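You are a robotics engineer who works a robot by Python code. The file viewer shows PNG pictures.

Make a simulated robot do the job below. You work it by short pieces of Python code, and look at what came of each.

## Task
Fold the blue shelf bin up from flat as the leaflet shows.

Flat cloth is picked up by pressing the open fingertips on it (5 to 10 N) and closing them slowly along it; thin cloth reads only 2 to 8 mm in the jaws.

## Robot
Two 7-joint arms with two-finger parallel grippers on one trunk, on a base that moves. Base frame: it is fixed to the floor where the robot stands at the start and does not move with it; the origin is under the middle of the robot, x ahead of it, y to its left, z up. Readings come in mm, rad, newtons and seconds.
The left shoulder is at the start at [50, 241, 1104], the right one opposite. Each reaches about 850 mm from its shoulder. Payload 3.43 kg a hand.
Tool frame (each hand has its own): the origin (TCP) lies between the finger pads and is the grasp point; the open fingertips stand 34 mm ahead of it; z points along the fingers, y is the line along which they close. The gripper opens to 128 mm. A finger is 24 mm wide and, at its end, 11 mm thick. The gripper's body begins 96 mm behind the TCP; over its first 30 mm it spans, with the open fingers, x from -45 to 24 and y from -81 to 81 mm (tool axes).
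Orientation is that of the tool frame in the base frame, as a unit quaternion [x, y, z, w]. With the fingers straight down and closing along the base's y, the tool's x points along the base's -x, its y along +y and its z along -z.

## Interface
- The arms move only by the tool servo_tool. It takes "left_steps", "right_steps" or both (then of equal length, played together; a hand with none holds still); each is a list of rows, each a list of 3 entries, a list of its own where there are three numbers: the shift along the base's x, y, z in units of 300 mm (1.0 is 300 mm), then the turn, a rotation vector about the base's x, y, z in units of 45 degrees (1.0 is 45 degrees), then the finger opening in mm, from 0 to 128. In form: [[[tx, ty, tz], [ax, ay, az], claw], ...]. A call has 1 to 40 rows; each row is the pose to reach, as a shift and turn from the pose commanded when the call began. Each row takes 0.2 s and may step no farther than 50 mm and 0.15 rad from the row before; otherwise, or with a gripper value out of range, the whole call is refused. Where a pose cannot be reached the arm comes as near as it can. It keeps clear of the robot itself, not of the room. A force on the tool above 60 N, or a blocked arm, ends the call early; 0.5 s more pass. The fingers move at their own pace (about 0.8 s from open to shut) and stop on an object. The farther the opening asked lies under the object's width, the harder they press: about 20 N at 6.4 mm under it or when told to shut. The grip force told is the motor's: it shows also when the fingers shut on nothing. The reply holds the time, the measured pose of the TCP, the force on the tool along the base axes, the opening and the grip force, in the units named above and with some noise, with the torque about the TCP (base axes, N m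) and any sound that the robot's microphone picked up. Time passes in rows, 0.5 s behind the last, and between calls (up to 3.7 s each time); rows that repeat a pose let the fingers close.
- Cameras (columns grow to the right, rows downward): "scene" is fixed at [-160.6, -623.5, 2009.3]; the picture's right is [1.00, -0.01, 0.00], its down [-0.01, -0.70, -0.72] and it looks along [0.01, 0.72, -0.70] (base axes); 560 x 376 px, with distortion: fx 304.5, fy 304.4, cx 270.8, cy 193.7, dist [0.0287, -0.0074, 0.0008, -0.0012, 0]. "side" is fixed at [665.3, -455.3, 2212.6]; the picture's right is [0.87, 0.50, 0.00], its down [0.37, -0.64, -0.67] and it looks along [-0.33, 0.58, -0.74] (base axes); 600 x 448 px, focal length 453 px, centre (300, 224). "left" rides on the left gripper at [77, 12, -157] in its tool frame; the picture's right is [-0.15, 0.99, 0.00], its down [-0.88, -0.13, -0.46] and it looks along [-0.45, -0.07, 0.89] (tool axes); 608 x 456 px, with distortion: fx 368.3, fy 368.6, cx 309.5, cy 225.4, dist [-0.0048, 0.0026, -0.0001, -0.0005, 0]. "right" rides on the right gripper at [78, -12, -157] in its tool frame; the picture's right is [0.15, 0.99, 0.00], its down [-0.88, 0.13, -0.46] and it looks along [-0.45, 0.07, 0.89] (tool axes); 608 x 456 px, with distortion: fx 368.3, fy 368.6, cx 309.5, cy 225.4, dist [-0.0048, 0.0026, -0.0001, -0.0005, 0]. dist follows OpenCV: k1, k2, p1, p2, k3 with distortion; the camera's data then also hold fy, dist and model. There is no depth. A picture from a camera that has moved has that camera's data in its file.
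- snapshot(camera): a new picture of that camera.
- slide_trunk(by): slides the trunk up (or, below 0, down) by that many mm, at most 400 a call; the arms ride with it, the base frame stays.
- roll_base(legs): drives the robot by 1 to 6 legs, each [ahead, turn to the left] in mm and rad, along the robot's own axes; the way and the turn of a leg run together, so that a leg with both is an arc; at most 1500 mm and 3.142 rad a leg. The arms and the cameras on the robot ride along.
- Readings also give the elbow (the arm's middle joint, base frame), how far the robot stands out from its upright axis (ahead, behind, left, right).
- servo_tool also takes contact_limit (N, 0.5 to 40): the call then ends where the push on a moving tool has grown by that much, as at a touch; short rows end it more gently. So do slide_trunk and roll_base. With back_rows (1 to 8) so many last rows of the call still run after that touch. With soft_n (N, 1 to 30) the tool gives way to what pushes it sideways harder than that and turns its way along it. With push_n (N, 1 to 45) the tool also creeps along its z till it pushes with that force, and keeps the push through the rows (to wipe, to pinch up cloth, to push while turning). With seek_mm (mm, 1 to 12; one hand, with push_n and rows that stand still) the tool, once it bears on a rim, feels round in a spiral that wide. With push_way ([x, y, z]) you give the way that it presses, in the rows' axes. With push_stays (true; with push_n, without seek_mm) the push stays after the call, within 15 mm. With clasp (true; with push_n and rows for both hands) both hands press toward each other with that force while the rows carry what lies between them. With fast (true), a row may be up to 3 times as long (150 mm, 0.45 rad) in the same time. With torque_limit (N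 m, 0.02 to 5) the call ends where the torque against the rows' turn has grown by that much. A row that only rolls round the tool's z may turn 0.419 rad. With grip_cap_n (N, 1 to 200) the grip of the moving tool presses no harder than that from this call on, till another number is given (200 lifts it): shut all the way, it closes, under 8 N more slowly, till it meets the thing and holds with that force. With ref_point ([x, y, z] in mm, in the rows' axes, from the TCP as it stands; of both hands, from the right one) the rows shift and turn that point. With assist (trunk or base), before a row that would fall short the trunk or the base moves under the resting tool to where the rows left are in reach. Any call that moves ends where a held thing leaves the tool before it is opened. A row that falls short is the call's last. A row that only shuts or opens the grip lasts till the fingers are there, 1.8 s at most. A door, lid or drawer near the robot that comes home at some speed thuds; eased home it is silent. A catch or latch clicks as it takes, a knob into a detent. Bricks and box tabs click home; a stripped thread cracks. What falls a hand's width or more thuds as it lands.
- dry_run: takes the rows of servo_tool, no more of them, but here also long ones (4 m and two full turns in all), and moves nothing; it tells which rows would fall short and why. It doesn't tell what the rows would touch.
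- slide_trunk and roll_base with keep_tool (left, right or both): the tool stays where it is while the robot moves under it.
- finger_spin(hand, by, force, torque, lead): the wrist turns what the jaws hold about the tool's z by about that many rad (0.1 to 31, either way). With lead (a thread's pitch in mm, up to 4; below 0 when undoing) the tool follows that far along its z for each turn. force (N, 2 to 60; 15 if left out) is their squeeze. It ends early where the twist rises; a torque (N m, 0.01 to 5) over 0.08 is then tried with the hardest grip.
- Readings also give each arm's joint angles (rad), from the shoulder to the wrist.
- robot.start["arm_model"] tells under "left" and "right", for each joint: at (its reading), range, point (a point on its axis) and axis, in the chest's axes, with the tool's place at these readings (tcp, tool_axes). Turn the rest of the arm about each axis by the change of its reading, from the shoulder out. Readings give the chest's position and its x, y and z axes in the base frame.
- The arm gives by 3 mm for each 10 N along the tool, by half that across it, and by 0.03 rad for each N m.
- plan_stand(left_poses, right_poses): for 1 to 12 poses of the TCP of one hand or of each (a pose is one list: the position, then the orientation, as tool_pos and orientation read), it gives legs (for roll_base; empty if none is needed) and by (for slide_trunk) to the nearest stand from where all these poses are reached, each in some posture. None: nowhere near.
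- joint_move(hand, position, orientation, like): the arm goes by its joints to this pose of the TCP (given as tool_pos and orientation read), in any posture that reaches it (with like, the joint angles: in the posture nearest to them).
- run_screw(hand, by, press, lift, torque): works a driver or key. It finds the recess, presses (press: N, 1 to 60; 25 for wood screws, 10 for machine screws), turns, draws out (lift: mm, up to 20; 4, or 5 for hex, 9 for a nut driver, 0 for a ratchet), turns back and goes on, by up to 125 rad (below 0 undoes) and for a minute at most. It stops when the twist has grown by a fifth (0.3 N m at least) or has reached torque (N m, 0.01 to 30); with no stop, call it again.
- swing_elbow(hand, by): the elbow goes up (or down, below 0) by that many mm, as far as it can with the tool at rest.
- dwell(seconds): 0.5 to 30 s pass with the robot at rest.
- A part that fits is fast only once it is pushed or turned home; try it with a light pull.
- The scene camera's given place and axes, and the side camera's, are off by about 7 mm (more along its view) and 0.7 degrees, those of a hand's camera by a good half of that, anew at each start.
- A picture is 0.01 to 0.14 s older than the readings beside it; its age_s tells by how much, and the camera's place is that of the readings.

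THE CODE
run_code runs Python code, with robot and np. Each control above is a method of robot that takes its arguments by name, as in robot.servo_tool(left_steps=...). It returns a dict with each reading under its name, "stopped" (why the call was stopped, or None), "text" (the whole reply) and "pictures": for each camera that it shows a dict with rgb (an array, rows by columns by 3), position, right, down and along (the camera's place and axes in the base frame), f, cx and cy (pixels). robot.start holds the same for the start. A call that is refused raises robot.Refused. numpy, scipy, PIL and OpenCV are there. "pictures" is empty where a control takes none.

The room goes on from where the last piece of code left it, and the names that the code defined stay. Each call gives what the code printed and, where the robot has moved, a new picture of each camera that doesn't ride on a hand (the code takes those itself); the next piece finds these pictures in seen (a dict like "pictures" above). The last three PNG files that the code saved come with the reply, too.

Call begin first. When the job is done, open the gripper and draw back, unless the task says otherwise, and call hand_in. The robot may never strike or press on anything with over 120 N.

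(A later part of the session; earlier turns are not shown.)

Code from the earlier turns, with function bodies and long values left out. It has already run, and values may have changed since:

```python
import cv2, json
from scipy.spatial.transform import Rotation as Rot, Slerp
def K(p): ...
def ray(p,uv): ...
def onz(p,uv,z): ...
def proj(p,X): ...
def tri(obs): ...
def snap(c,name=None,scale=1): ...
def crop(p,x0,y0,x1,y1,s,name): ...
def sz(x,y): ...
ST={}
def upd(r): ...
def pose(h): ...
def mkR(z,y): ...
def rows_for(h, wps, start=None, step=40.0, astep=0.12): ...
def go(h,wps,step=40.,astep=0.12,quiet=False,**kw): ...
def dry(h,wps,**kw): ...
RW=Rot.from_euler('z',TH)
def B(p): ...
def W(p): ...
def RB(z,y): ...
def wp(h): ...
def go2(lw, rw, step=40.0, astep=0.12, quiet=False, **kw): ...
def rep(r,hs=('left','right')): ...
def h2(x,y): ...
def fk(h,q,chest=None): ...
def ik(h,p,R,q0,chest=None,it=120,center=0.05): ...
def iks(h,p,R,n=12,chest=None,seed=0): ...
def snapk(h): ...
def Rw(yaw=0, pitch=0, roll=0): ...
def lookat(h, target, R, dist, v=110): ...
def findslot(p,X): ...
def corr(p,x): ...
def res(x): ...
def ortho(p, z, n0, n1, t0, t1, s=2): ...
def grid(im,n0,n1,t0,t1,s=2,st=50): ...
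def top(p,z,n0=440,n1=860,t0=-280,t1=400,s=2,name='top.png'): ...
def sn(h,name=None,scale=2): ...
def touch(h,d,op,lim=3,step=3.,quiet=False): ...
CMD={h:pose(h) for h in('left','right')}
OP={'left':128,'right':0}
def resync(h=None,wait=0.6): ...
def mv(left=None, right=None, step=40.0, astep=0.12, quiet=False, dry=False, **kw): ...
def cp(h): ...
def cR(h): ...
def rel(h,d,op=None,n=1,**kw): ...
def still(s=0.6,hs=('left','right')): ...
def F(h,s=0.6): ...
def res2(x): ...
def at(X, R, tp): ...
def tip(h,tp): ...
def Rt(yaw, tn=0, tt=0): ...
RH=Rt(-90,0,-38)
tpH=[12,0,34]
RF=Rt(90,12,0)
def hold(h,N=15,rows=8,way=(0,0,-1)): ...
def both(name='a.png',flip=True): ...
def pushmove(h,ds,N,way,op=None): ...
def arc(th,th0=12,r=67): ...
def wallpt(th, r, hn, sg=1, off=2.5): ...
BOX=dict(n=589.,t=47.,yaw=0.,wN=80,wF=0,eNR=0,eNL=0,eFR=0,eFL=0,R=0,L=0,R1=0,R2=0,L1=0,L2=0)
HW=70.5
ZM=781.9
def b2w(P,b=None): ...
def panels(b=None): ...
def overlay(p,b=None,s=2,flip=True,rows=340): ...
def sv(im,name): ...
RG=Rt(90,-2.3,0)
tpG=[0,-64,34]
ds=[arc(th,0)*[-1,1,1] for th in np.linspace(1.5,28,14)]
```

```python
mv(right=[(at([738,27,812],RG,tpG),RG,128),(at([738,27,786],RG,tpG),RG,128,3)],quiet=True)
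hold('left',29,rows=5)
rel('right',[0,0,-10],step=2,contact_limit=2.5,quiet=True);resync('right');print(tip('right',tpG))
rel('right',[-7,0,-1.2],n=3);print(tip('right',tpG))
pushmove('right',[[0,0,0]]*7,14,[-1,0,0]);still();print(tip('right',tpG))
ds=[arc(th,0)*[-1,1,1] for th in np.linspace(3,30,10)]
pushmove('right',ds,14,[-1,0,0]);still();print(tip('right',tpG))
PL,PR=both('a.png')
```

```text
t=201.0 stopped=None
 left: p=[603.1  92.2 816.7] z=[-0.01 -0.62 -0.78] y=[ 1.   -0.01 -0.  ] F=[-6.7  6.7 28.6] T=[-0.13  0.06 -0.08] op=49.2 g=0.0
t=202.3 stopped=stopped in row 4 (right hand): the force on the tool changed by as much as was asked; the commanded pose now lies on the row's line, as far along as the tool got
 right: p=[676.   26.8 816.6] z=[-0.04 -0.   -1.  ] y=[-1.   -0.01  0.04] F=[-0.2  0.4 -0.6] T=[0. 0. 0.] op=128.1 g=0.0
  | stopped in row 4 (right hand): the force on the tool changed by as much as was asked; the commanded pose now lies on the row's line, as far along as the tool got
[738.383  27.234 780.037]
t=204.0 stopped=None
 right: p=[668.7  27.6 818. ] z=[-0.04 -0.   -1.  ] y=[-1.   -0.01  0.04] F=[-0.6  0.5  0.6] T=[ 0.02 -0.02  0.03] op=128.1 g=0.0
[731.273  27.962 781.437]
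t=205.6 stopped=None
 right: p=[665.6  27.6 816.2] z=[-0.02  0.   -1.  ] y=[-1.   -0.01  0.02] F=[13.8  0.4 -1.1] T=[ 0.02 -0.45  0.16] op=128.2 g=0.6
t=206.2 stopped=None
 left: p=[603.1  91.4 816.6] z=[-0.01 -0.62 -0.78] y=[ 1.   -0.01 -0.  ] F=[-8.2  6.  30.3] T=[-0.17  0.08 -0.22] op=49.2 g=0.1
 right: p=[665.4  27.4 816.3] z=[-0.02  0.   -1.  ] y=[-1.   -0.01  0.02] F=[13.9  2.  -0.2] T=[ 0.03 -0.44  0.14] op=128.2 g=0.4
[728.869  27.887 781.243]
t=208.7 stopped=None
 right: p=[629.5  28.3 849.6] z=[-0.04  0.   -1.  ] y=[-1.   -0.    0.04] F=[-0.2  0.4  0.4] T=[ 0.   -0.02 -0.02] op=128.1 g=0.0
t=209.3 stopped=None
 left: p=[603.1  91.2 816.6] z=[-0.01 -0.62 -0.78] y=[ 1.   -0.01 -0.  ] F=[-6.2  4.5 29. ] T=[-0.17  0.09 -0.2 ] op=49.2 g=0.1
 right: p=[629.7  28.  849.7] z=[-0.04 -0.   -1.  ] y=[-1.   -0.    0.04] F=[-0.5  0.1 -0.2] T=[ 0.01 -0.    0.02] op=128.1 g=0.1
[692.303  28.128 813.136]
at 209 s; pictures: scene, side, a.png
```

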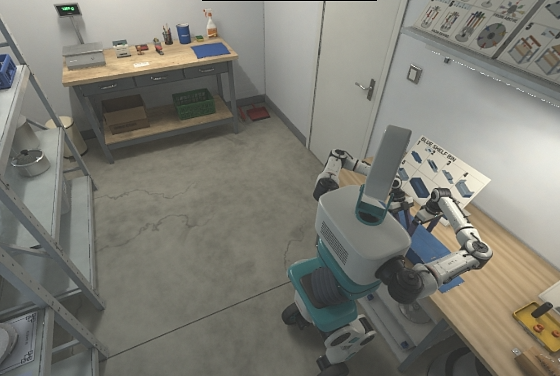

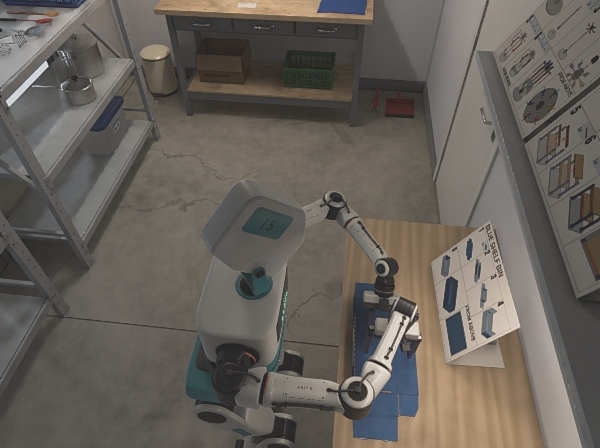

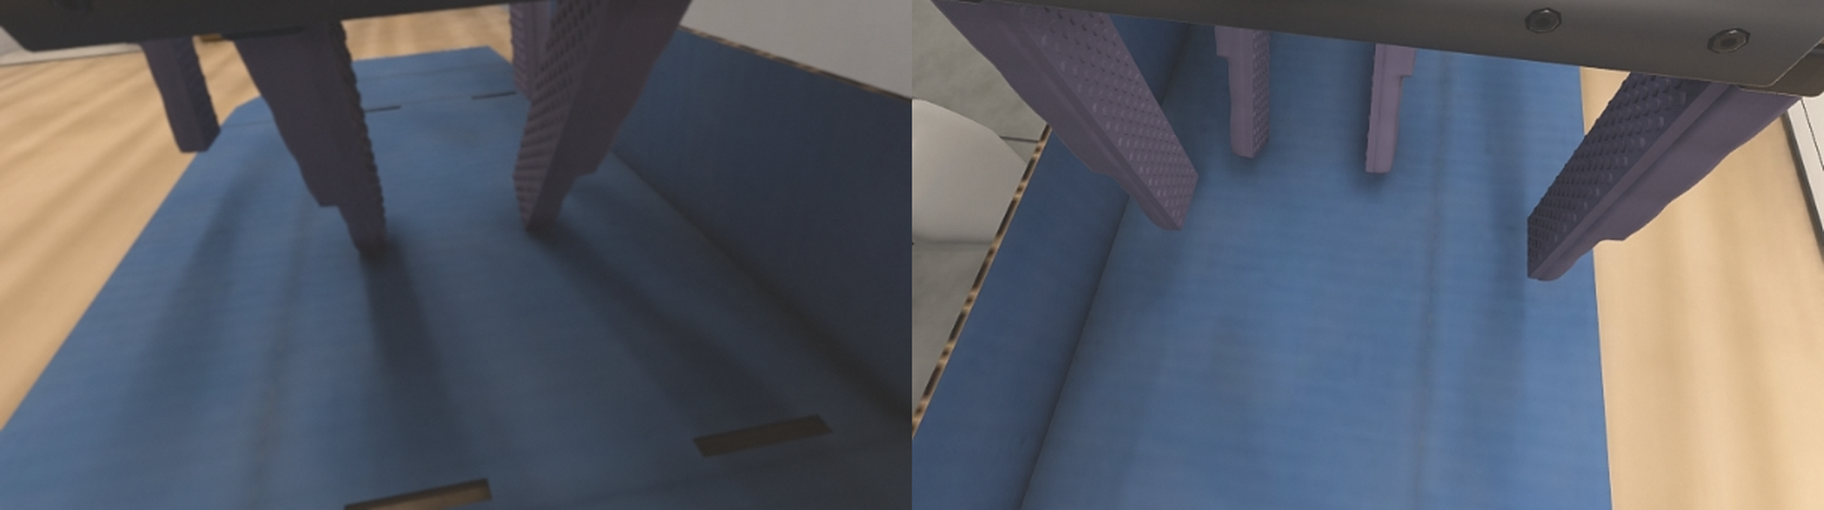

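```python
mv(right=[(at([738,27,812],RG,tpG),RG,128),(at([738,27,786],RG,tpG),RG,128,3)],quiet=True)
rel('right',[0,0,-10],step=2,contact_limit=2.5,quiet=True);resync('right');print(tip('right',tpG))
rel('right',[-5,0,-2],n=3);print(tip('right',tpG))
pushmove('right',[[0,0,0]]*7,10,[-1,0,0]);print(tip('right',tpG))
def lz(): 
    p=sn('left');return cv2.resize(p['rgb'][:340][::-1,::-1][70:190,20:160],None,fx=3,fy=3,interpolation=cv2.INTER_CUBIC)
ims=[lz()]
resync('right',0)
for i in range(7):
    rows=[[(B([0,0,1])/300).tolist(),[0,0,0],128],[(B([-0.1-0.06*i,0,2])/300).tolist(),[0,0,0],128]]
    r=upd(robot.servo_tool(right_steps=rows));f=F('right',0.5);print(i,tip('right',tpG).round(1),f.round(1));ims.append(lz())
    if f[0]<2: break
while len(ims)<8: ims.append(ims[0]*0)
sv(np.vstack([np.hstack(ims[:4]),np.hstack(ims[4:])]),'a.png');resync('right',0)
```

```text
t=212.2 stopped=stopped in row 5 (right hand): the force on the tool changed by as much as was asked; the commanded pose now lies on the row's line, as far along as the tool got
 right: p=[677.7  26.  818.2] z=[-0.04 -0.   -1.  ] y=[-1.   -0.01  0.04] F=[-0.8 -0.3  0.2] T=[-0.01  0.01 -0.02] op=128.1 g=0.1
  | stopped in row 5 (right hand): the force on the tool changed by as much as was asked; the commanded pose now lies on the row's line, as far along as the tool got
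[740.121  26.317 781.805]
t=213.6 stopped=None
 right: p=[673.4  27.2 816.4] z=[-0.03 -0.   -1.  ] y=[-1.   -0.    0.03] F=[2.  0.1 2.1] T=[-0.01 -0.3   0.  ] op=128.1 g=0.0
[736.358  27.323 780.462]
t=215.2 stopped=None
 right: p=[665.1  25.5 816. ] z=[-0.03  0.   -1.  ] y=[-1.   -0.01  0.03] F=[8.9 1.2 0.9] T=[ 0.04 -0.4   0.13] op=128.1 g=0.2
[728.127  25.835 780.169]
0 [728.   25.7 781. ] [12.1  2.1 -1. ]
1 [728.1  26.6 781.7] [ 9.7  1.  -0.8]
2 [728.3  25.5 785.2] [10.2  1.8 -0.1]
3 [728.1  26.2 787. ] [ 9.2  0.5 -1.2]
4 [728.5  25.2 788.5] [10.2  1.3 -1.9]
5 [727.9  26.1 791.2] [10.2  1.9 -1.6]
6 [727.5  26.1 793.1] [12.4  1.5 -0.7]
at 223 s; pictures: scene, side, a.png
```

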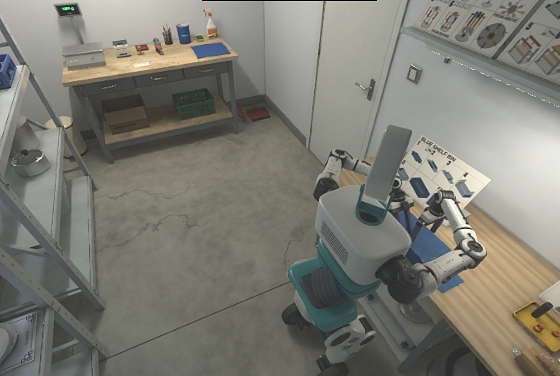

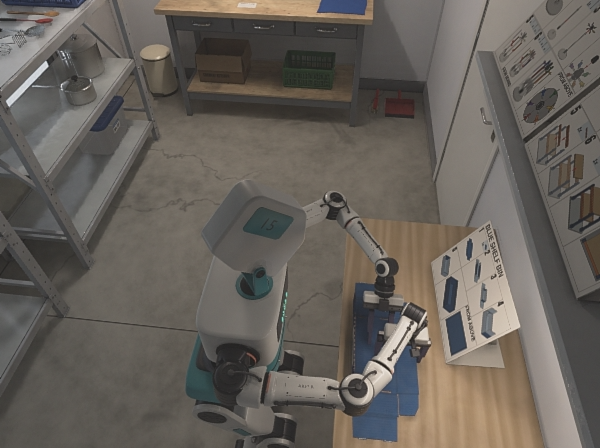

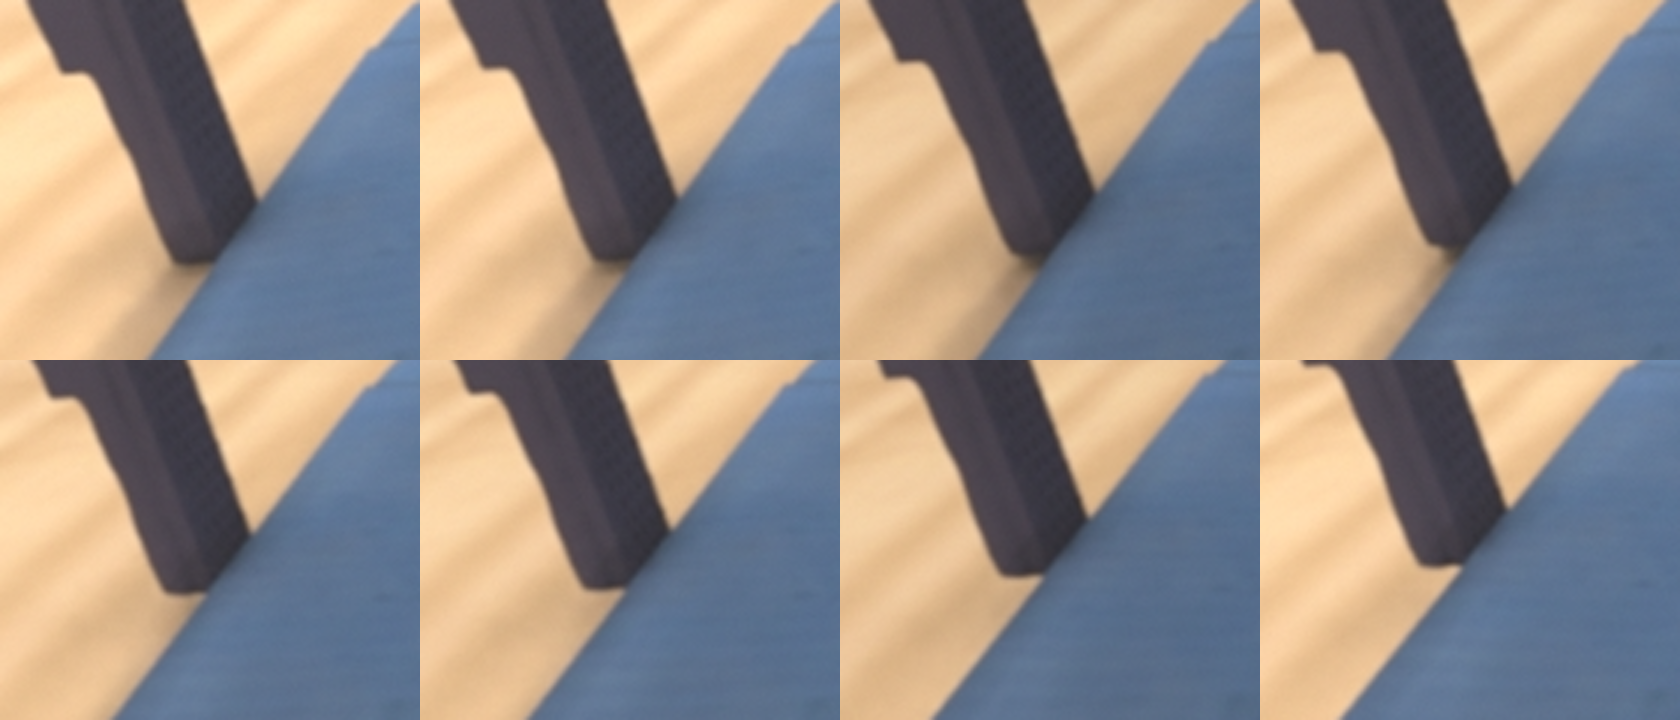

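```python
def step(h,d,n=2,op=None):
    rows=[[(B(np.array(d,float)*(i+1)/n)/300).tolist(),[0,0,0],OP[h] if op is None else op] for i in range(n)]
    r=upd(robot.servo_tool(**{h+'_steps':rows}));return W(r[h+'_force'])
th=11.;ims=[];f=np.array([11.,0,0])
for th2 in(15,19,23,27,31,36,41,46,52,58):
    a=np.radians(th);rad=np.array([np.cos(a),0,np.sin(a)]);Nr=f@rad
    tgt=11 if th<35 else 8
    d=arc(th2,th)*[-1,1,1]-rad*np.clip((tgt-Nr)*0.15,-0.5,0.8)
    step('right',d);f=F('right',0.5);th=th2;a=np.radians(th)
    print(th,tip('right',tpG).round(1),f.round(1),'Nr',round(f@[np.cos(a),0,np.sin(a)],1),'Ft',round(f@[np.sin(a),0,-np.cos(a)],1))
    if f[0]<2: break
resync('right',0)
PL,PR=both('a.png')
```

```text
15 [727.   25.9 796.4] [12.1  1.5 -1.5] Nr 11.3 Ft 4.6
19 [719.9  26.2 801.9] [-0.8 -0.8  0.5] Nr -0.6 Ft -0.7
at 226 s; pictures: scene, side, a.png
```

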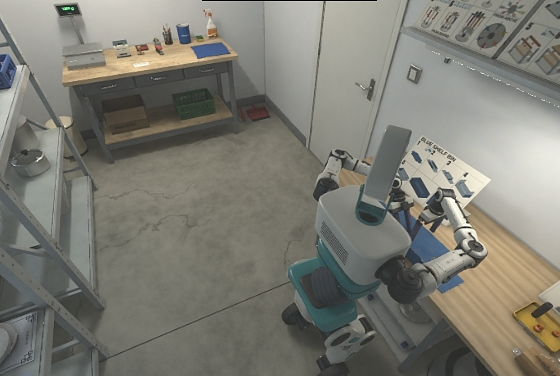

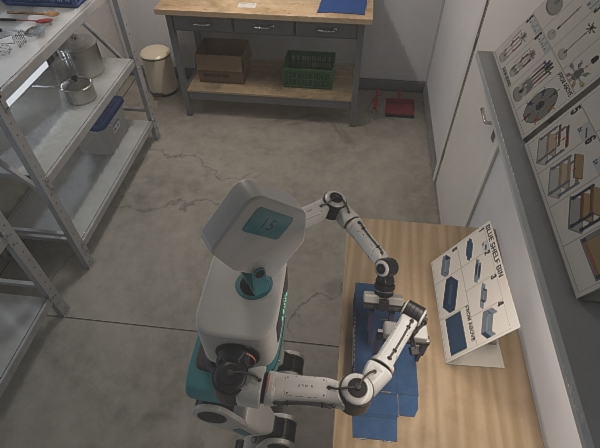

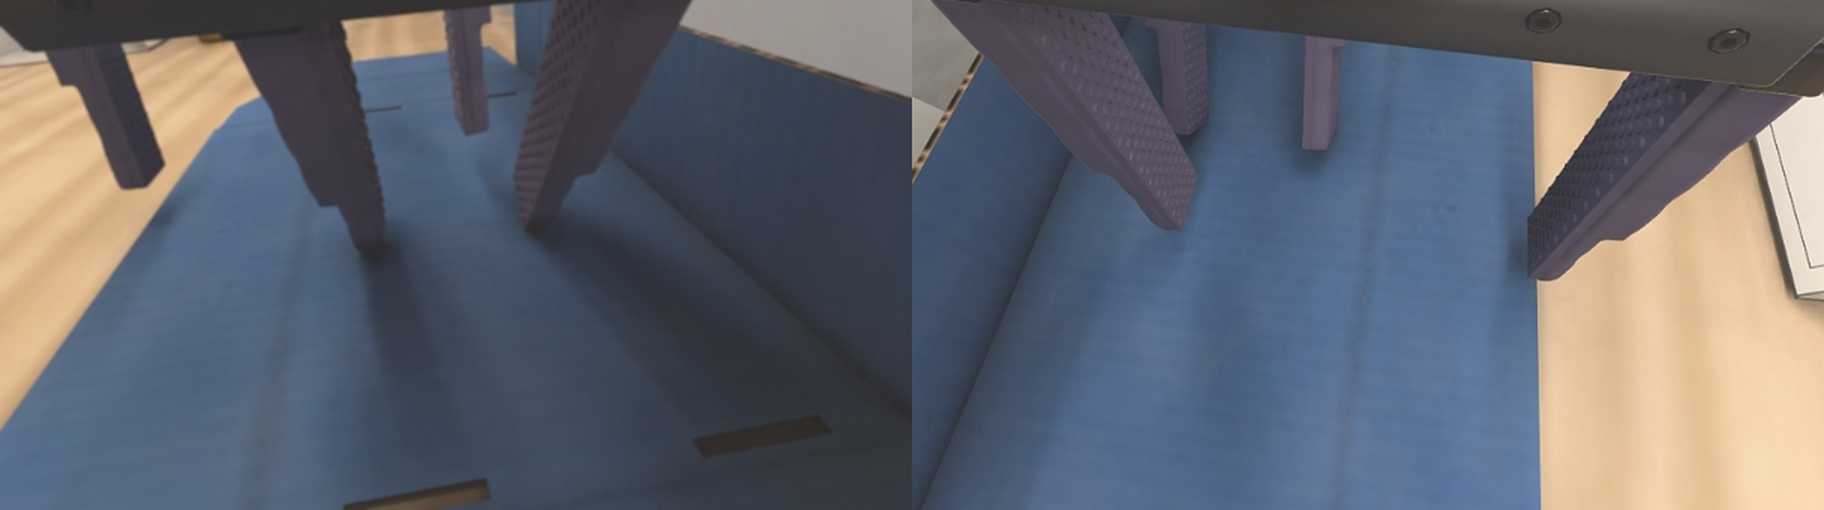

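```python
def step2(h,d,rv,tp,n=3,op=None,**kw):
    # shift d of tool point tp and turn rv (deg, W axes) about it, relative to the commanded pose
    r0=pose(h)[1].apply(np.array(tp,float));rows=[]
    for i in range(1,n+1):
        Q=Rot.from_rotvec(B(np.radians(rv))*i/n);sh=B(d)*i/n+r0-Q.apply(r0)
        rows.append([(sh/300).tolist(),(Q.as_rotvec()/(np.pi/4)).tolist(),OP[h] if op is None else op])
    r=upd(robot.servo_tool(**{h+'_steps':rows},**kw));CMD[h]=pose(h)
    if op is not None: OP[h]=op
    if r['stopped'] or 'out of reach' in r['text']: rep(r,(h,))
    return W(r[h+'_force'])
RA=Rt(4.0,0,0);tpA=[12,36,34];tpB=[12,-36,34]
mv(right=[(cp('right')+[0,-20,70],RG,50)],quiet=True)
w=[(at([736,30,880],RA,tpA),RA,50),(at([736,30,787],RA,tpA),RA,50,4)]
r=mv(right=w,dry=True)
if 'every row' in r['text']:
    mv(right=w,quiet=True)
    rel('right',[0,0,-12],step=2,contact_limit=2.5,quiet=True);resync('right');print(tip('right',tpA),tip('right',tpB))
    step('right',[-3,0,-1.5],3);print(F('right'),tip('right',tpA))
    pushmove('right',[[0,0,0]]*7,10,[-1,0,0]);still();print(tip('right',tpA),tip('right',tpB))
    PL,PR=both('a.png')
```

```text
every row is in reach
t=232.5 stopped=stopped in row 5 (right hand): the force on the tool changed by as much as was asked; the commanded pose now lies on the row's line, as far along as the tool got
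 right: p=[749.2  -4.3 815.1] z=[ 0.    0.01 -1.  ] y=[-0.07  1.    0.01] F=[-0.2 -0.5  1.9] T=[-0.07 -0.    0.  ] op=50.5 g=0.7
  | stopped in row 5 (right hand): the force on the tool changed by as much as was asked; the commanded pose now lies on the row's line, as far along as the tool got
[734.636  30.994 781.358] [739.82  -40.817 780.798]
[ 1.464 -0.645  1.6  ] [734.258  29.936 781.276]
t=236.2 stopped=None
 right: p=[741.4  -5.4 814.3] z=[ 0.02  0.01 -1.  ] y=[-0.07  1.    0.01] F=[9.7 1.  1.7] T=[ 0.01 -0.29 -0.1 ] op=50.4 g=0.0
t=236.8 stopped=None
 left: p=[603.2  89.9 817.2] z=[-0.01 -0.62 -0.78] y=[ 1.   -0.01 -0.  ] F=[-7.5  3.5 29.4] T=[-0.2   0.06 -0.28] op=49.2 g=0.1
 right: p=[741.4  -5.4 814.3] z=[ 0.02  0.01 -1.  ] y=[-0.07  1.    0.01] F=[9.7 1.1 1.7] T=[-0.04 -0.29 -0.16] op=50.4 g=0.1
[727.486  29.992 780.342] [732.359 -41.842 779.884]
at 237 s; pictures: scene, side, a.png
```

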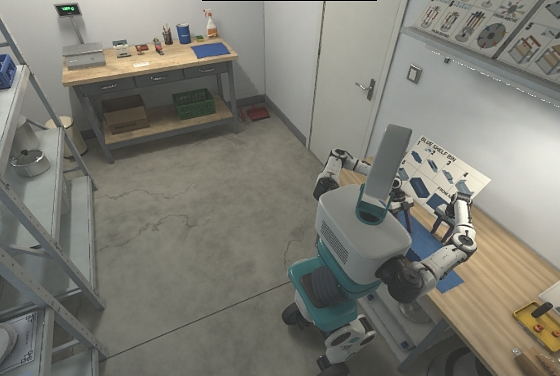

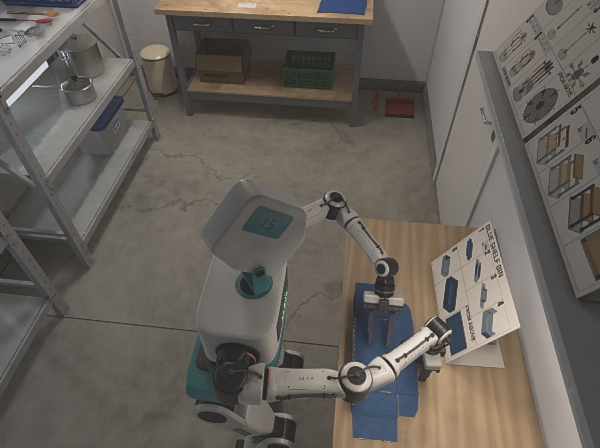

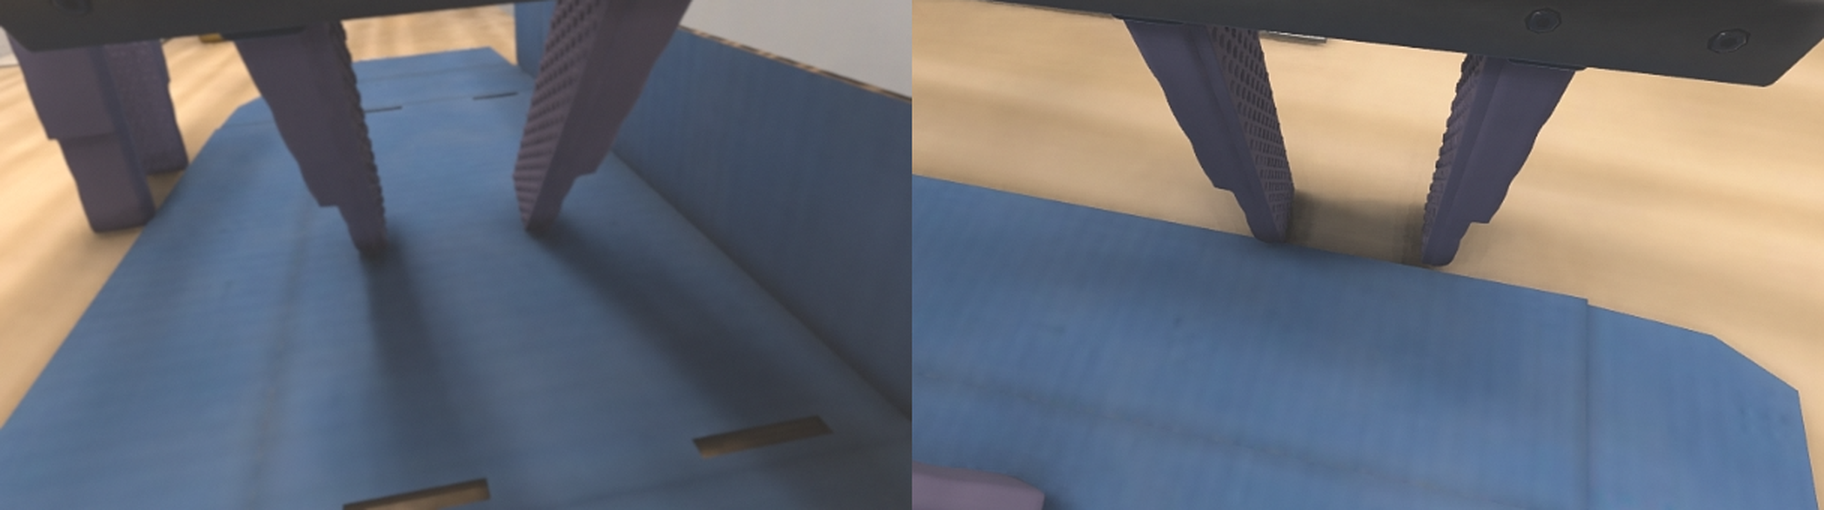

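```python
def bp(x,y,right=True):
    # pixel in the flipped 1.5x 'both' picture -> raw pixel
    x=x-912 if right else x
    return (607-((x+.5)/1.5-.5),339-((y+.5)/1.5-.5))
a=W(onz(PR,bp(915,175),783.4));b=W(onz(PR,bp(1587,299),783.4));print(a,b,np.degrees(np.arctan2(b[0]-a[0],a[1]-b[1])))
top(PR,783.4,n0=600,n1=800,t0=-200,t1=150,s=4);
```

```text
[725.247 168.719 783.4  ] [731.017 -90.632 783.4  ] 1.2746701415230268
at 237 s; pictures: top.png
```

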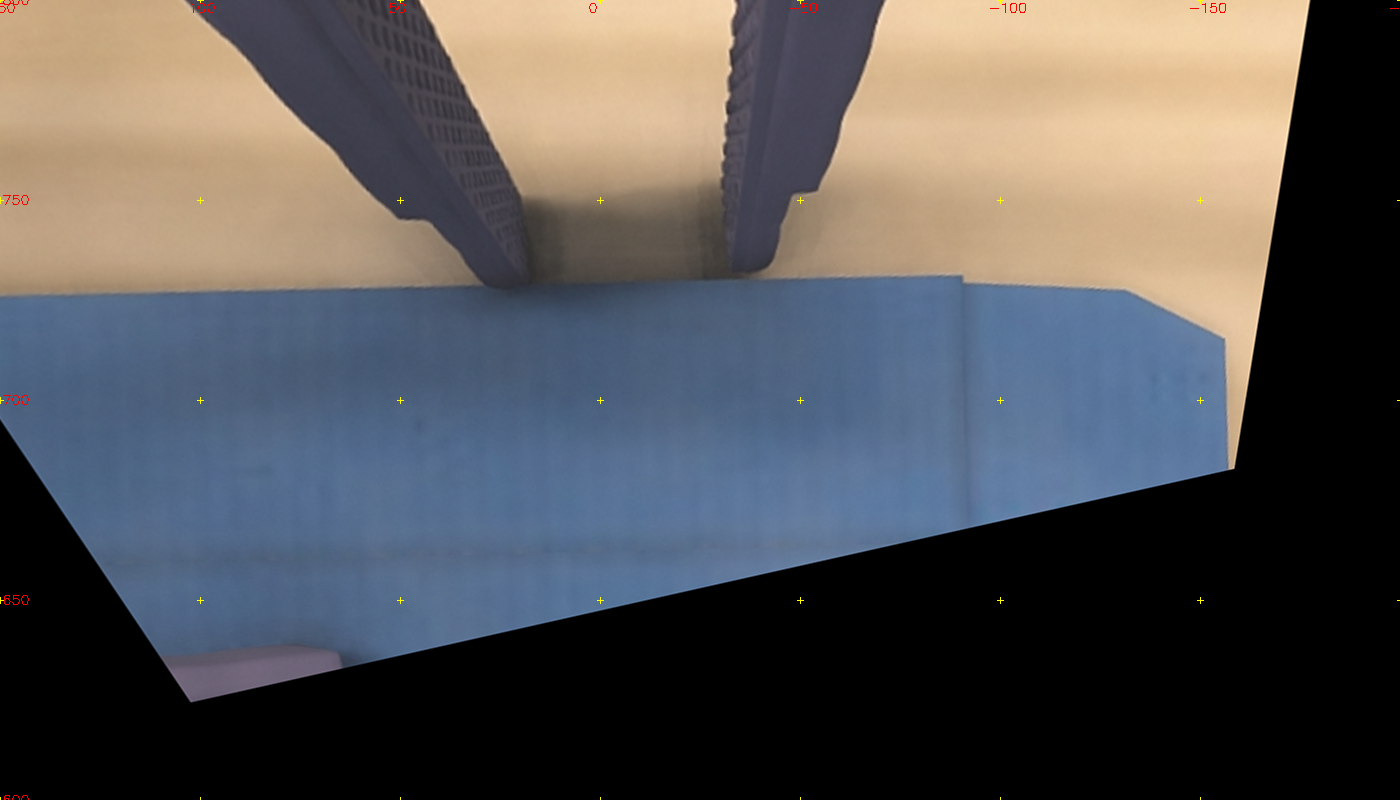

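```python
tpA=[12,31,34];tpB=[12,-31,34]
step2('right',[-0.3,0,2],[0,0,0.5],tpA,2);print(F('right',.5),tip('right',tpA),tip('right',tpB))
step2('right',[-1.0,0,9.5],[8,2.5,0],tpA,6);print(F('right',.5),W(ST['right_ft_torque']),tip('right',tpA),tip('right',tpB))
PL,PR=both('a.png')
```

```text
[ 7.741  1.944 -1.3  ] [727.869  24.887 780.96 ] [731.826 -36.983 780.292]
[ 3.625  0.042 -0.1  ] [ 0.011 -0.125  0.06 ] [724.718  25.695 791.227] [729.355 -35.451 782.077]
at 240 s; pictures: scene, side, a.png
```

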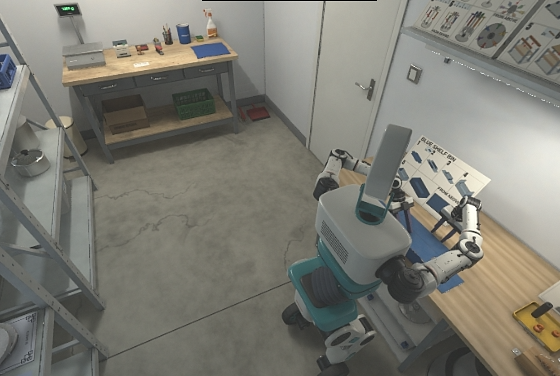

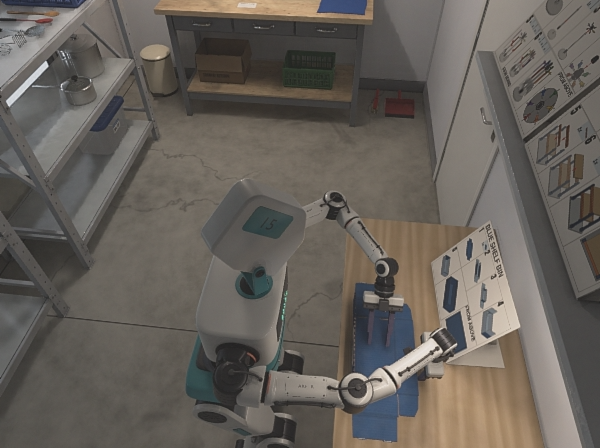

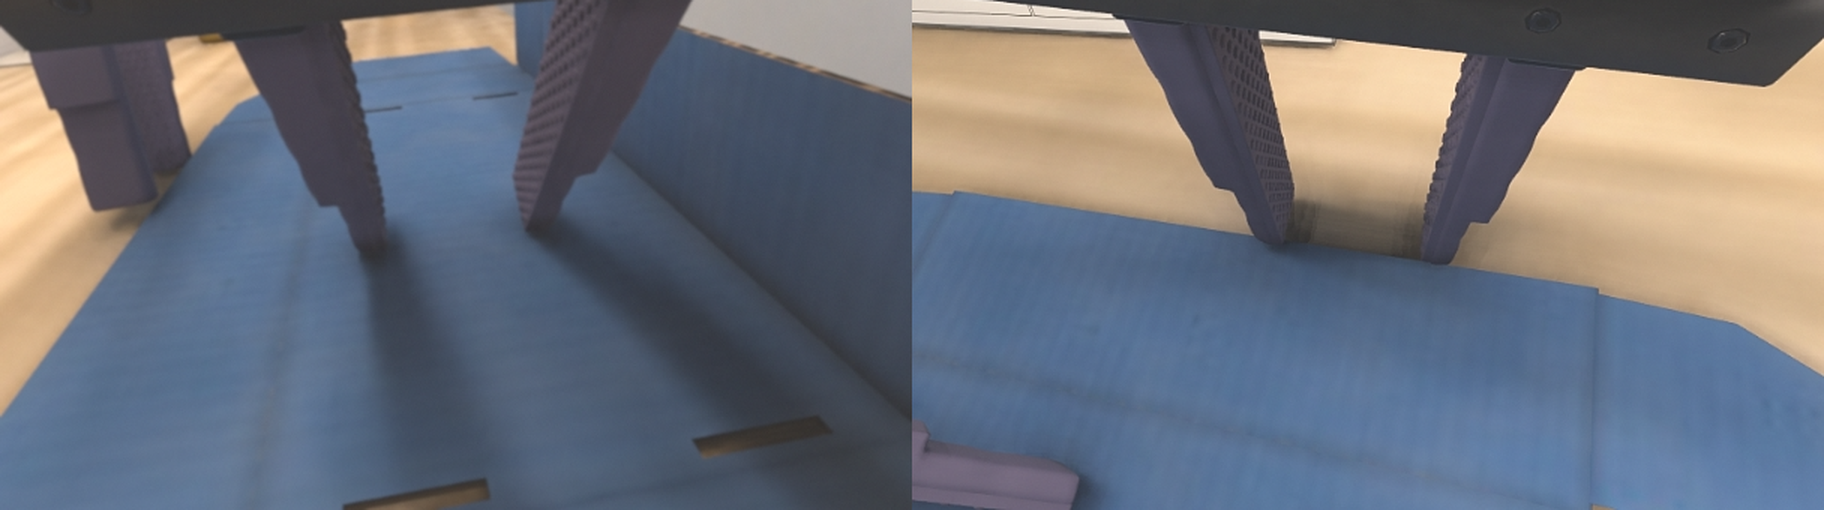

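```python
resync('right',0)
RG=Rt(91.3,-4,0)
mv(right=[(cp('right')+[8,0,0],cR('right'),50),(cp('right')+[8,-20,90],cR('right'),50),(at([738,30,880],RG,tpG),RG,128),(at([738,30,786],RG,tpG),RG,128,4)],quiet=True)
hold('left',38,rows=6)
rel('right',[0,0,-10],step=2,contact_limit=2.5,quiet=True);resync('right');print(tip('right',tpG))
step('right',[-5,0,-2],3);print(F('right',.5),tip('right',tpG))
pushmove('right',[[0,0,0]]*7,10,[-1,0,0]);print(tip('right',tpG))
for i in range(6):
    f=F('right',.5);print(f,tip('right',tpG))
    if f[0]>18.5:break
    step('right',[-min(2,(20.5-f[0])/2.3),0,-0.3 if f[2]<1 else 0])
still();PL,PR=both('a.png')
```

```text
t=245.8 stopped=None
 left: p=[603.3  89.9 817. ] z=[-0.01 -0.63 -0.78] y=[ 1.   -0.01  0.  ] F=[-6.6  5.  37.2] T=[-0.25  0.22 -0.22] op=49.2 g=0.0
t=247.2 stopped=stopped in row 5 (right hand): the force on the tool changed by as much as was asked; the commanded pose now lies on the row's line, as far along as the tool got
 right: p=[674.6  29.  819.6] z=[-0.07 -0.01 -1.  ] y=[-1.   -0.02  0.07] F=[ 0.  -0.9  0.8] T=[ 0.01 -0.07 -0.05] op=128.1 g=0.1
  | stopped in row 5 (right hand): the force on the tool changed by as much as was asked; the commanded pose now lies on the row's line, as far along as the tool got
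[735.733  29.905 781.409]
[2.852 0.273 2.3  ] [731.644  30.55  781.827]
t=250.8 stopped=None
 right: p=[666.   28.2 817.3] z=[-0.05 -0.01 -1.  ] y=[-1.   -0.02  0.05] F=[9.8 0.8 1.9] T=[ 0.05 -0.43  0.  ] op=128.1 g=0.3
[728.283  29.09  780.277]
[9.033 1.156 2.   ] [728.243  28.998 780.277]
[12.388  3.066  1.1  ] [728.11   28.995 780.089]
[16.682  3.14  -0.2  ] [728.043  28.658 779.562]
[17.85   3.063 -0.6  ] [727.795  29.733 781.54 ]
[0.242 0.549 0.5  ] [726.017  27.848 780.061]
[1.857 0.493 0.9  ] [724.753  28.849 781.113]
t=258.9 stopped=None
 left: p=[603.2  89.9 816.9] z=[-0.01 -0.63 -0.77] y=[ 1.   -0.02 -0.  ] F=[-1.   0.1  4.5] T=[-0.04 -0.04  0.  ] op=49.5 g=0.1
 right: p=[661.   27.4 816.1] z=[-0.03 -0.01 -1.  ] y=[-1.   -0.01  0.03] F=[ 5.  -0.7  1.4] T=[-0.   -0.27 -0.1 ] op=128.1 g=0.1
  | stops so far: 1, the hardest at 107 N
at 259 s; hardest force stop 107 N; pictures: scene, side, a.png
```

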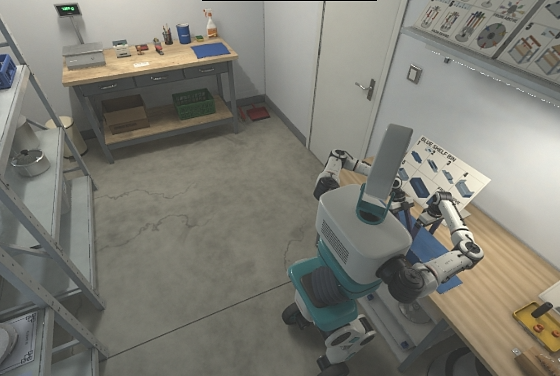

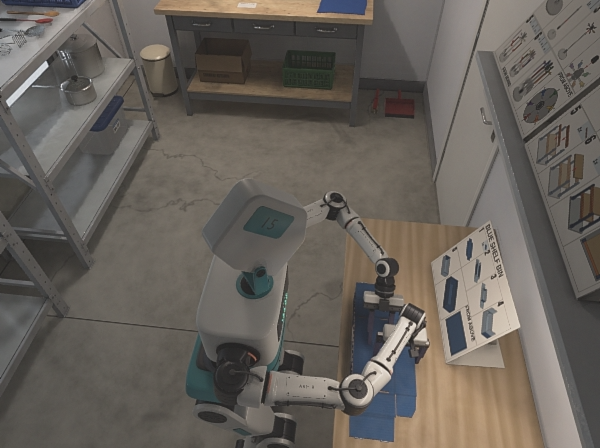

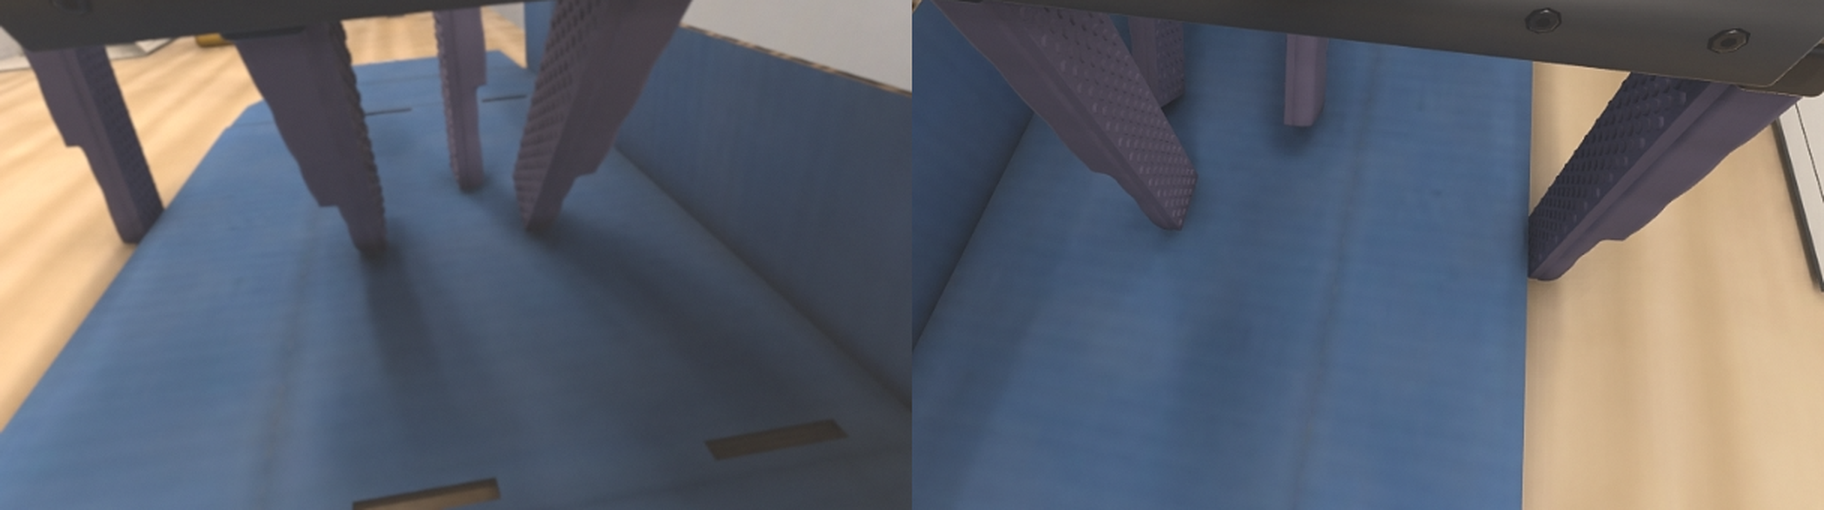

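```python
resync()
mv(right=[(cp('right')+[8,0,3],cR('right'),128,2),(cp('right')+[8,0,110],cR('right'),128),([620,-260,960],Rt(90),128)],quiet=True)
mv(left=[(cp('left')+[0,5,15],cR('left'),50,2),(cp('left')+[0,20,110],cR('left'),50)],quiet=True)
mv(left=[([610,60,1000],Rt(0),128)],quiet=True)
r=upd(robot.roll_base(legs=[[-90,0]]));resync();print(ST['robot x, y, heading'],W(ST['chest position']))
mv(left=[([600,60,1000],Rt(0),128)],quiet=True);still()
P=sn('left');BOX.update(n=587,t=46,yaw=1.8);sv(overlay(P),'a.png');top(P,783.4,n0=420,n1=860,t0=-300,t1=400);
```

```text
[58.7, 27.5, 0.408] [  61.483   -1.081 1105.   ]
t=271.9 stopped=None
 left: p=[ 600.6   61.7 1000.1] z=[ 0.  0. -1.] y=[0. 1. 0.] F=[-0.1  0.5  0.8] T=[-0.02 -0.04  0.03] op=128.0 g=0.1
 right: p=[ 528.9 -258.   962.3] z=[-0.01  0.   -1.  ] y=[-1.   -0.01  0.01] F=[-0.2  0.4  1.1] T=[-0.    0.02  0.  ] op=128.1 g=0.1
  | stops so far: 1, the hardest at 107 N
at 272 s; pictures: scene, side, a.png, top.png
```

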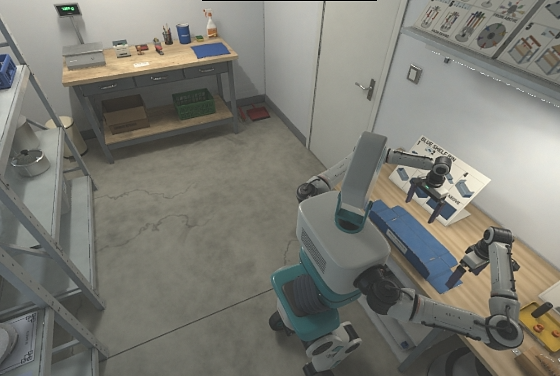

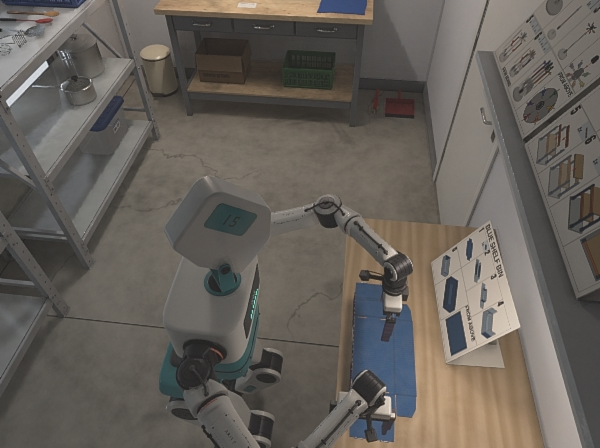

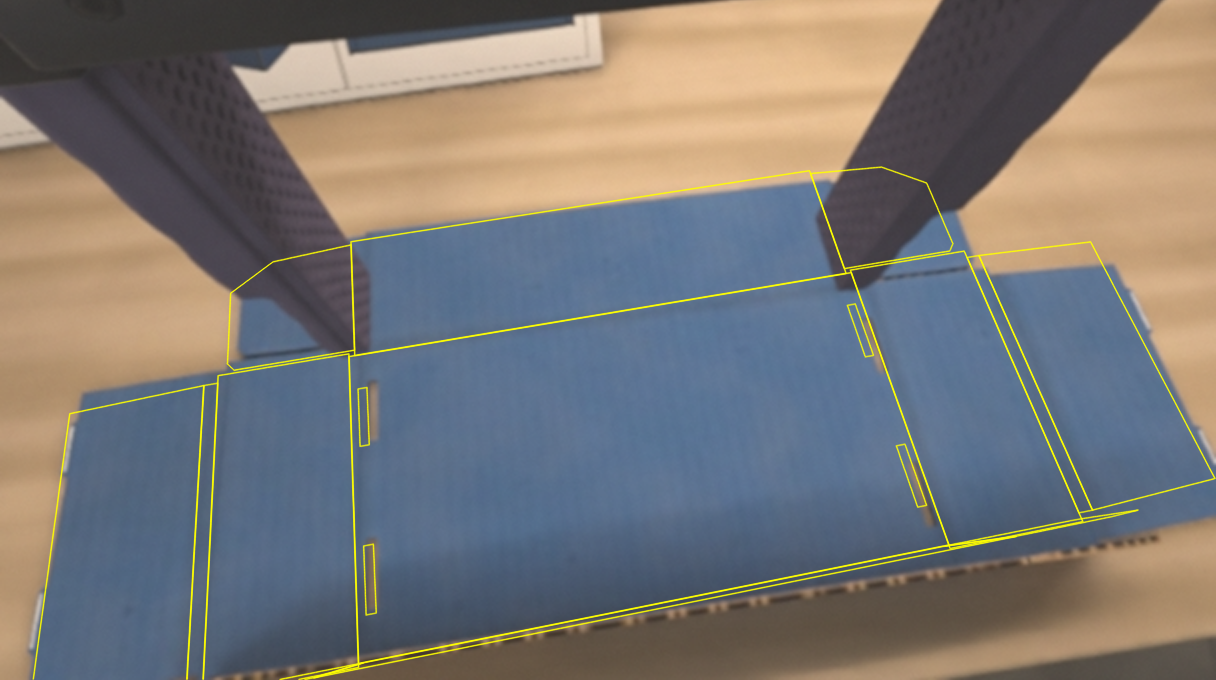

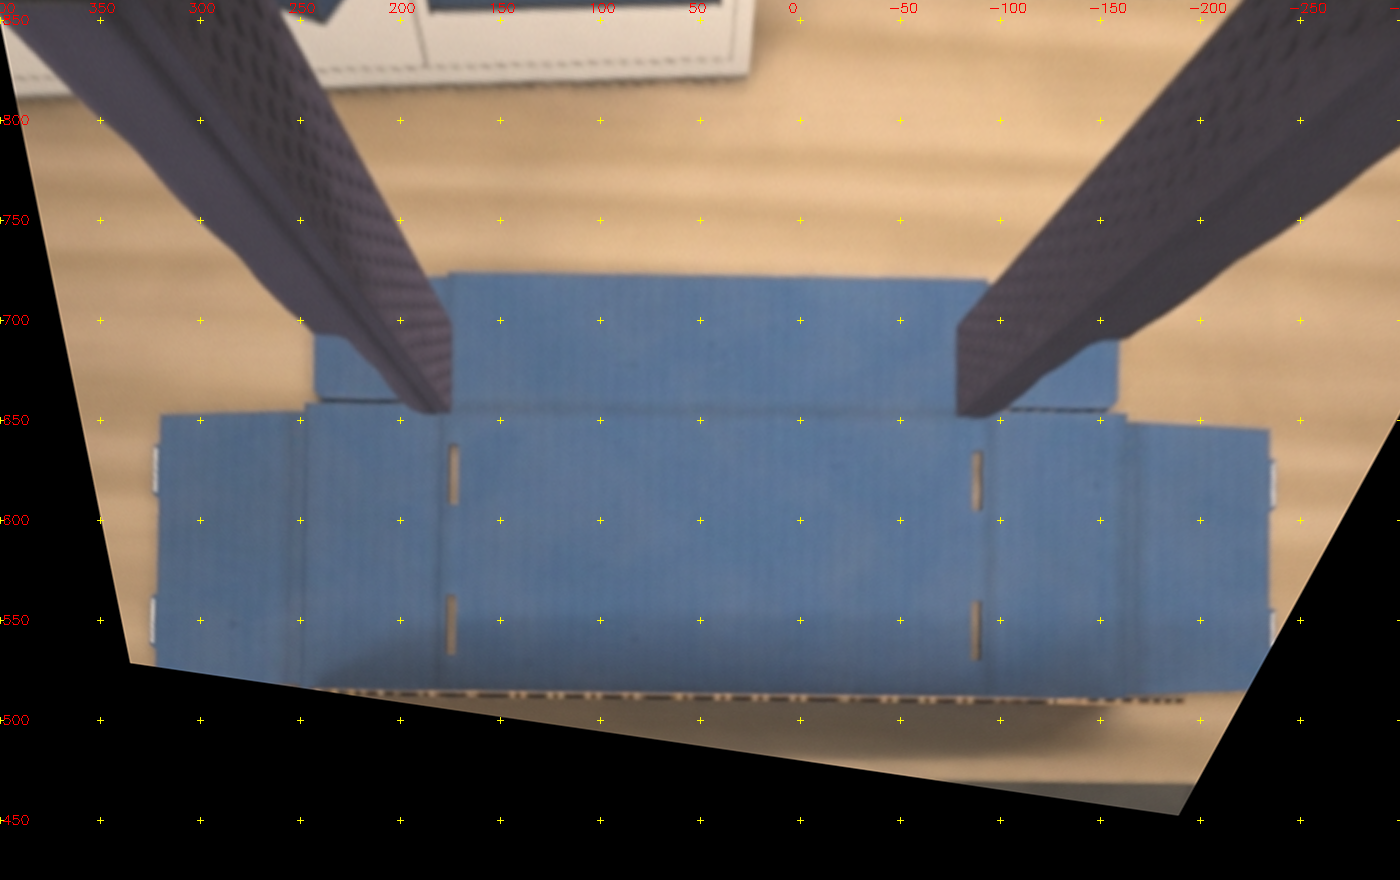

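```python
BOX.update(n=584.5,t=43,yaw=-0.6,wN=89)
mv(right=[([520,-330,1020],Rt(60),128)],quiet=True)
mv(left=[([514,43,930],Rt(-90.6),36)],quiet=True)
mv(left=[([514,43,895],Rt(-90.6),36,3)],quiet=True);still(hs=('left',));print(ST['left_joint angles'])
P=sn('left');sv(overlay(P),'a.png')
def carry(c,yaw,tilt,dz,op=0):
    # pose of the left hand pinching the (first) wall, for blank centre c and turn yaw
    Q=Rot.from_euler('z',yaw,degrees=True)*Rot.from_euler('y',-tilt,degrees=True)
    hinge=np.array([c[0],c[1],ZM+dz])+Rot.from_euler('z',yaw,degrees=True).apply([-HW,0,0])
    return (hinge+Q.apply([0,0,832-ZM]),RW*Q*RW.inv()*Rt(-90),op)
path=[carry((584.5,43),-0.6,0,0),carry((584.5,43),-0.6,7,20),carry((510,43),0,7,20)]+[carry((510,43),y,7,20) for y in range(20,181,20)]+[carry((584,40),180,7,20),carry((584,40),180,0,1)]
mv(left=path,dry=True,step=100,astep=0.4);
```

```text
t=278.9 stopped=None
 left: p=[516.   43.2 895.2] z=[ 0.  0. -1.] y=[ 1.   -0.01  0.  ] F=[ 0.4  0.2 -0.7] T=[-0.03  0.03  0.03] op=36.0 g=0.0
  | stops so far: 1, the hardest at 107 N
[1.696, 0.34, -1.648, 1.623, 1.684, -1.532, -0.302]
left hand would fall short: row 12, 13, 14 (row 12: joint 7 at its end (1 is at the shoulder); short by 4.0 mm and 0.75 rad; another posture of the arm reaches the last pose; with assist the robot looks for a place from which the rows are in reach)
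at 279 s; pictures: scene, side, a.png
```

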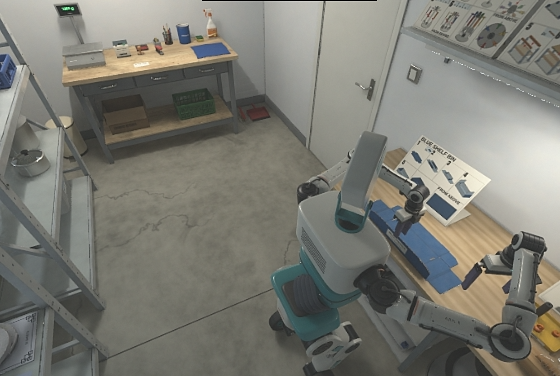

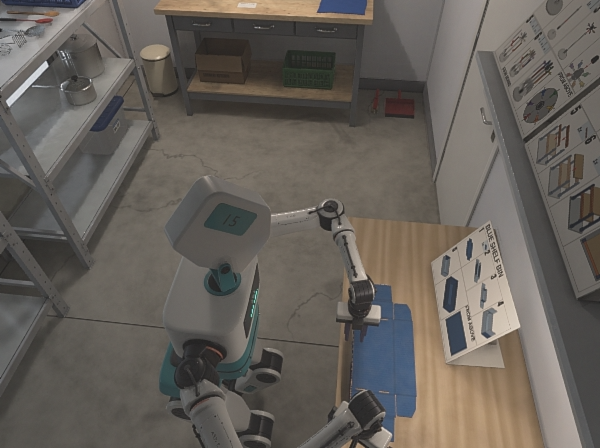

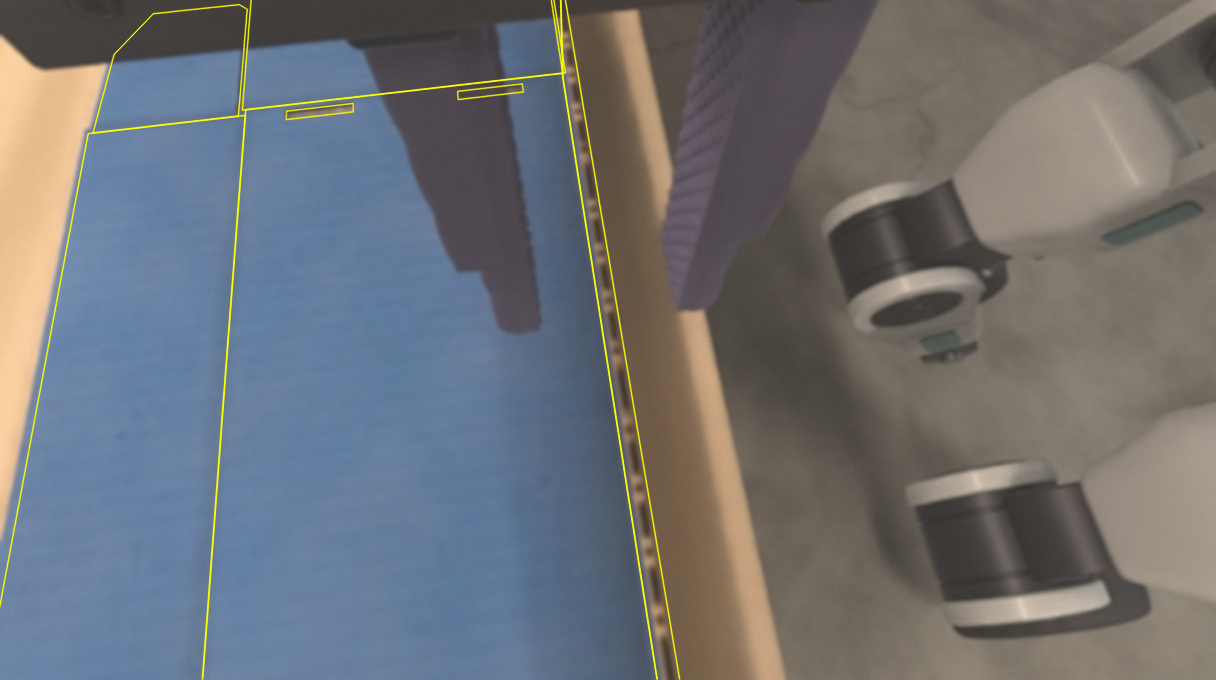

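```python
def carry(c,yaw,tilt,dz,op=0,y0=90):
    Q=Rot.from_euler('z',yaw,degrees=True)*Rot.from_euler('y',-tilt,degrees=True)
    hinge=np.array([c[0],c[1],ZM+dz])+Rot.from_euler('z',yaw,degrees=True).apply([-HW,0,0])
    return (hinge+Q.apply([0,0,832-ZM]),RW*Q*RW.inv()*Rt(y0),op)
pre=[([514,43,900],Rt(y),36) for y in(-30,30,89.4)]
path=[carry((584.5,43),-0.6,0,0),carry((584.5,43),-0.6,7,20),carry((510,43),0,7,20)]+[carry((510,43),-y,7,20) for y in range(20,181,20)]+[carry((584,40),-180,7,20),carry((584,40),-180,0,1)]
mv(left=pre+path,dry=True,step=100,astep=0.4);
path2=[carry((584.5,43),-0.6,0,0,y0=-90),carry((584.5,43),-0.6,7,20,y0=-90),carry((510,43),0,7,20,y0=-90)]+[carry((510,43),-y,7,20,y0=-90) for y in range(20,181,20)]+[carry((584,40),-180,7,20,y0=-90),carry((584,40),-180,0,1,y0=-90)]
mv(left=path2,dry=True,step=100,astep=0.4);
```

```text
left hand would fall short: row 9, 10 (row 9: joint 7 at its end (1 is at the shoulder); short by 1.0 mm and 0.436 rad; another posture of the arm reaches the last pose; with assist the robot looks for a place from which the rows are in reach)
left hand would fall short: row 10, 11, 12, 13, 14 (row 10: joint 7 at its end (1 is at the shoulder); short by 3.0 mm and 0.035 rad; another posture of the arm reaches the last pose; with assist the robot looks for a place from which the rows are in reach)
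at 279 s; pictures: scene, side
```

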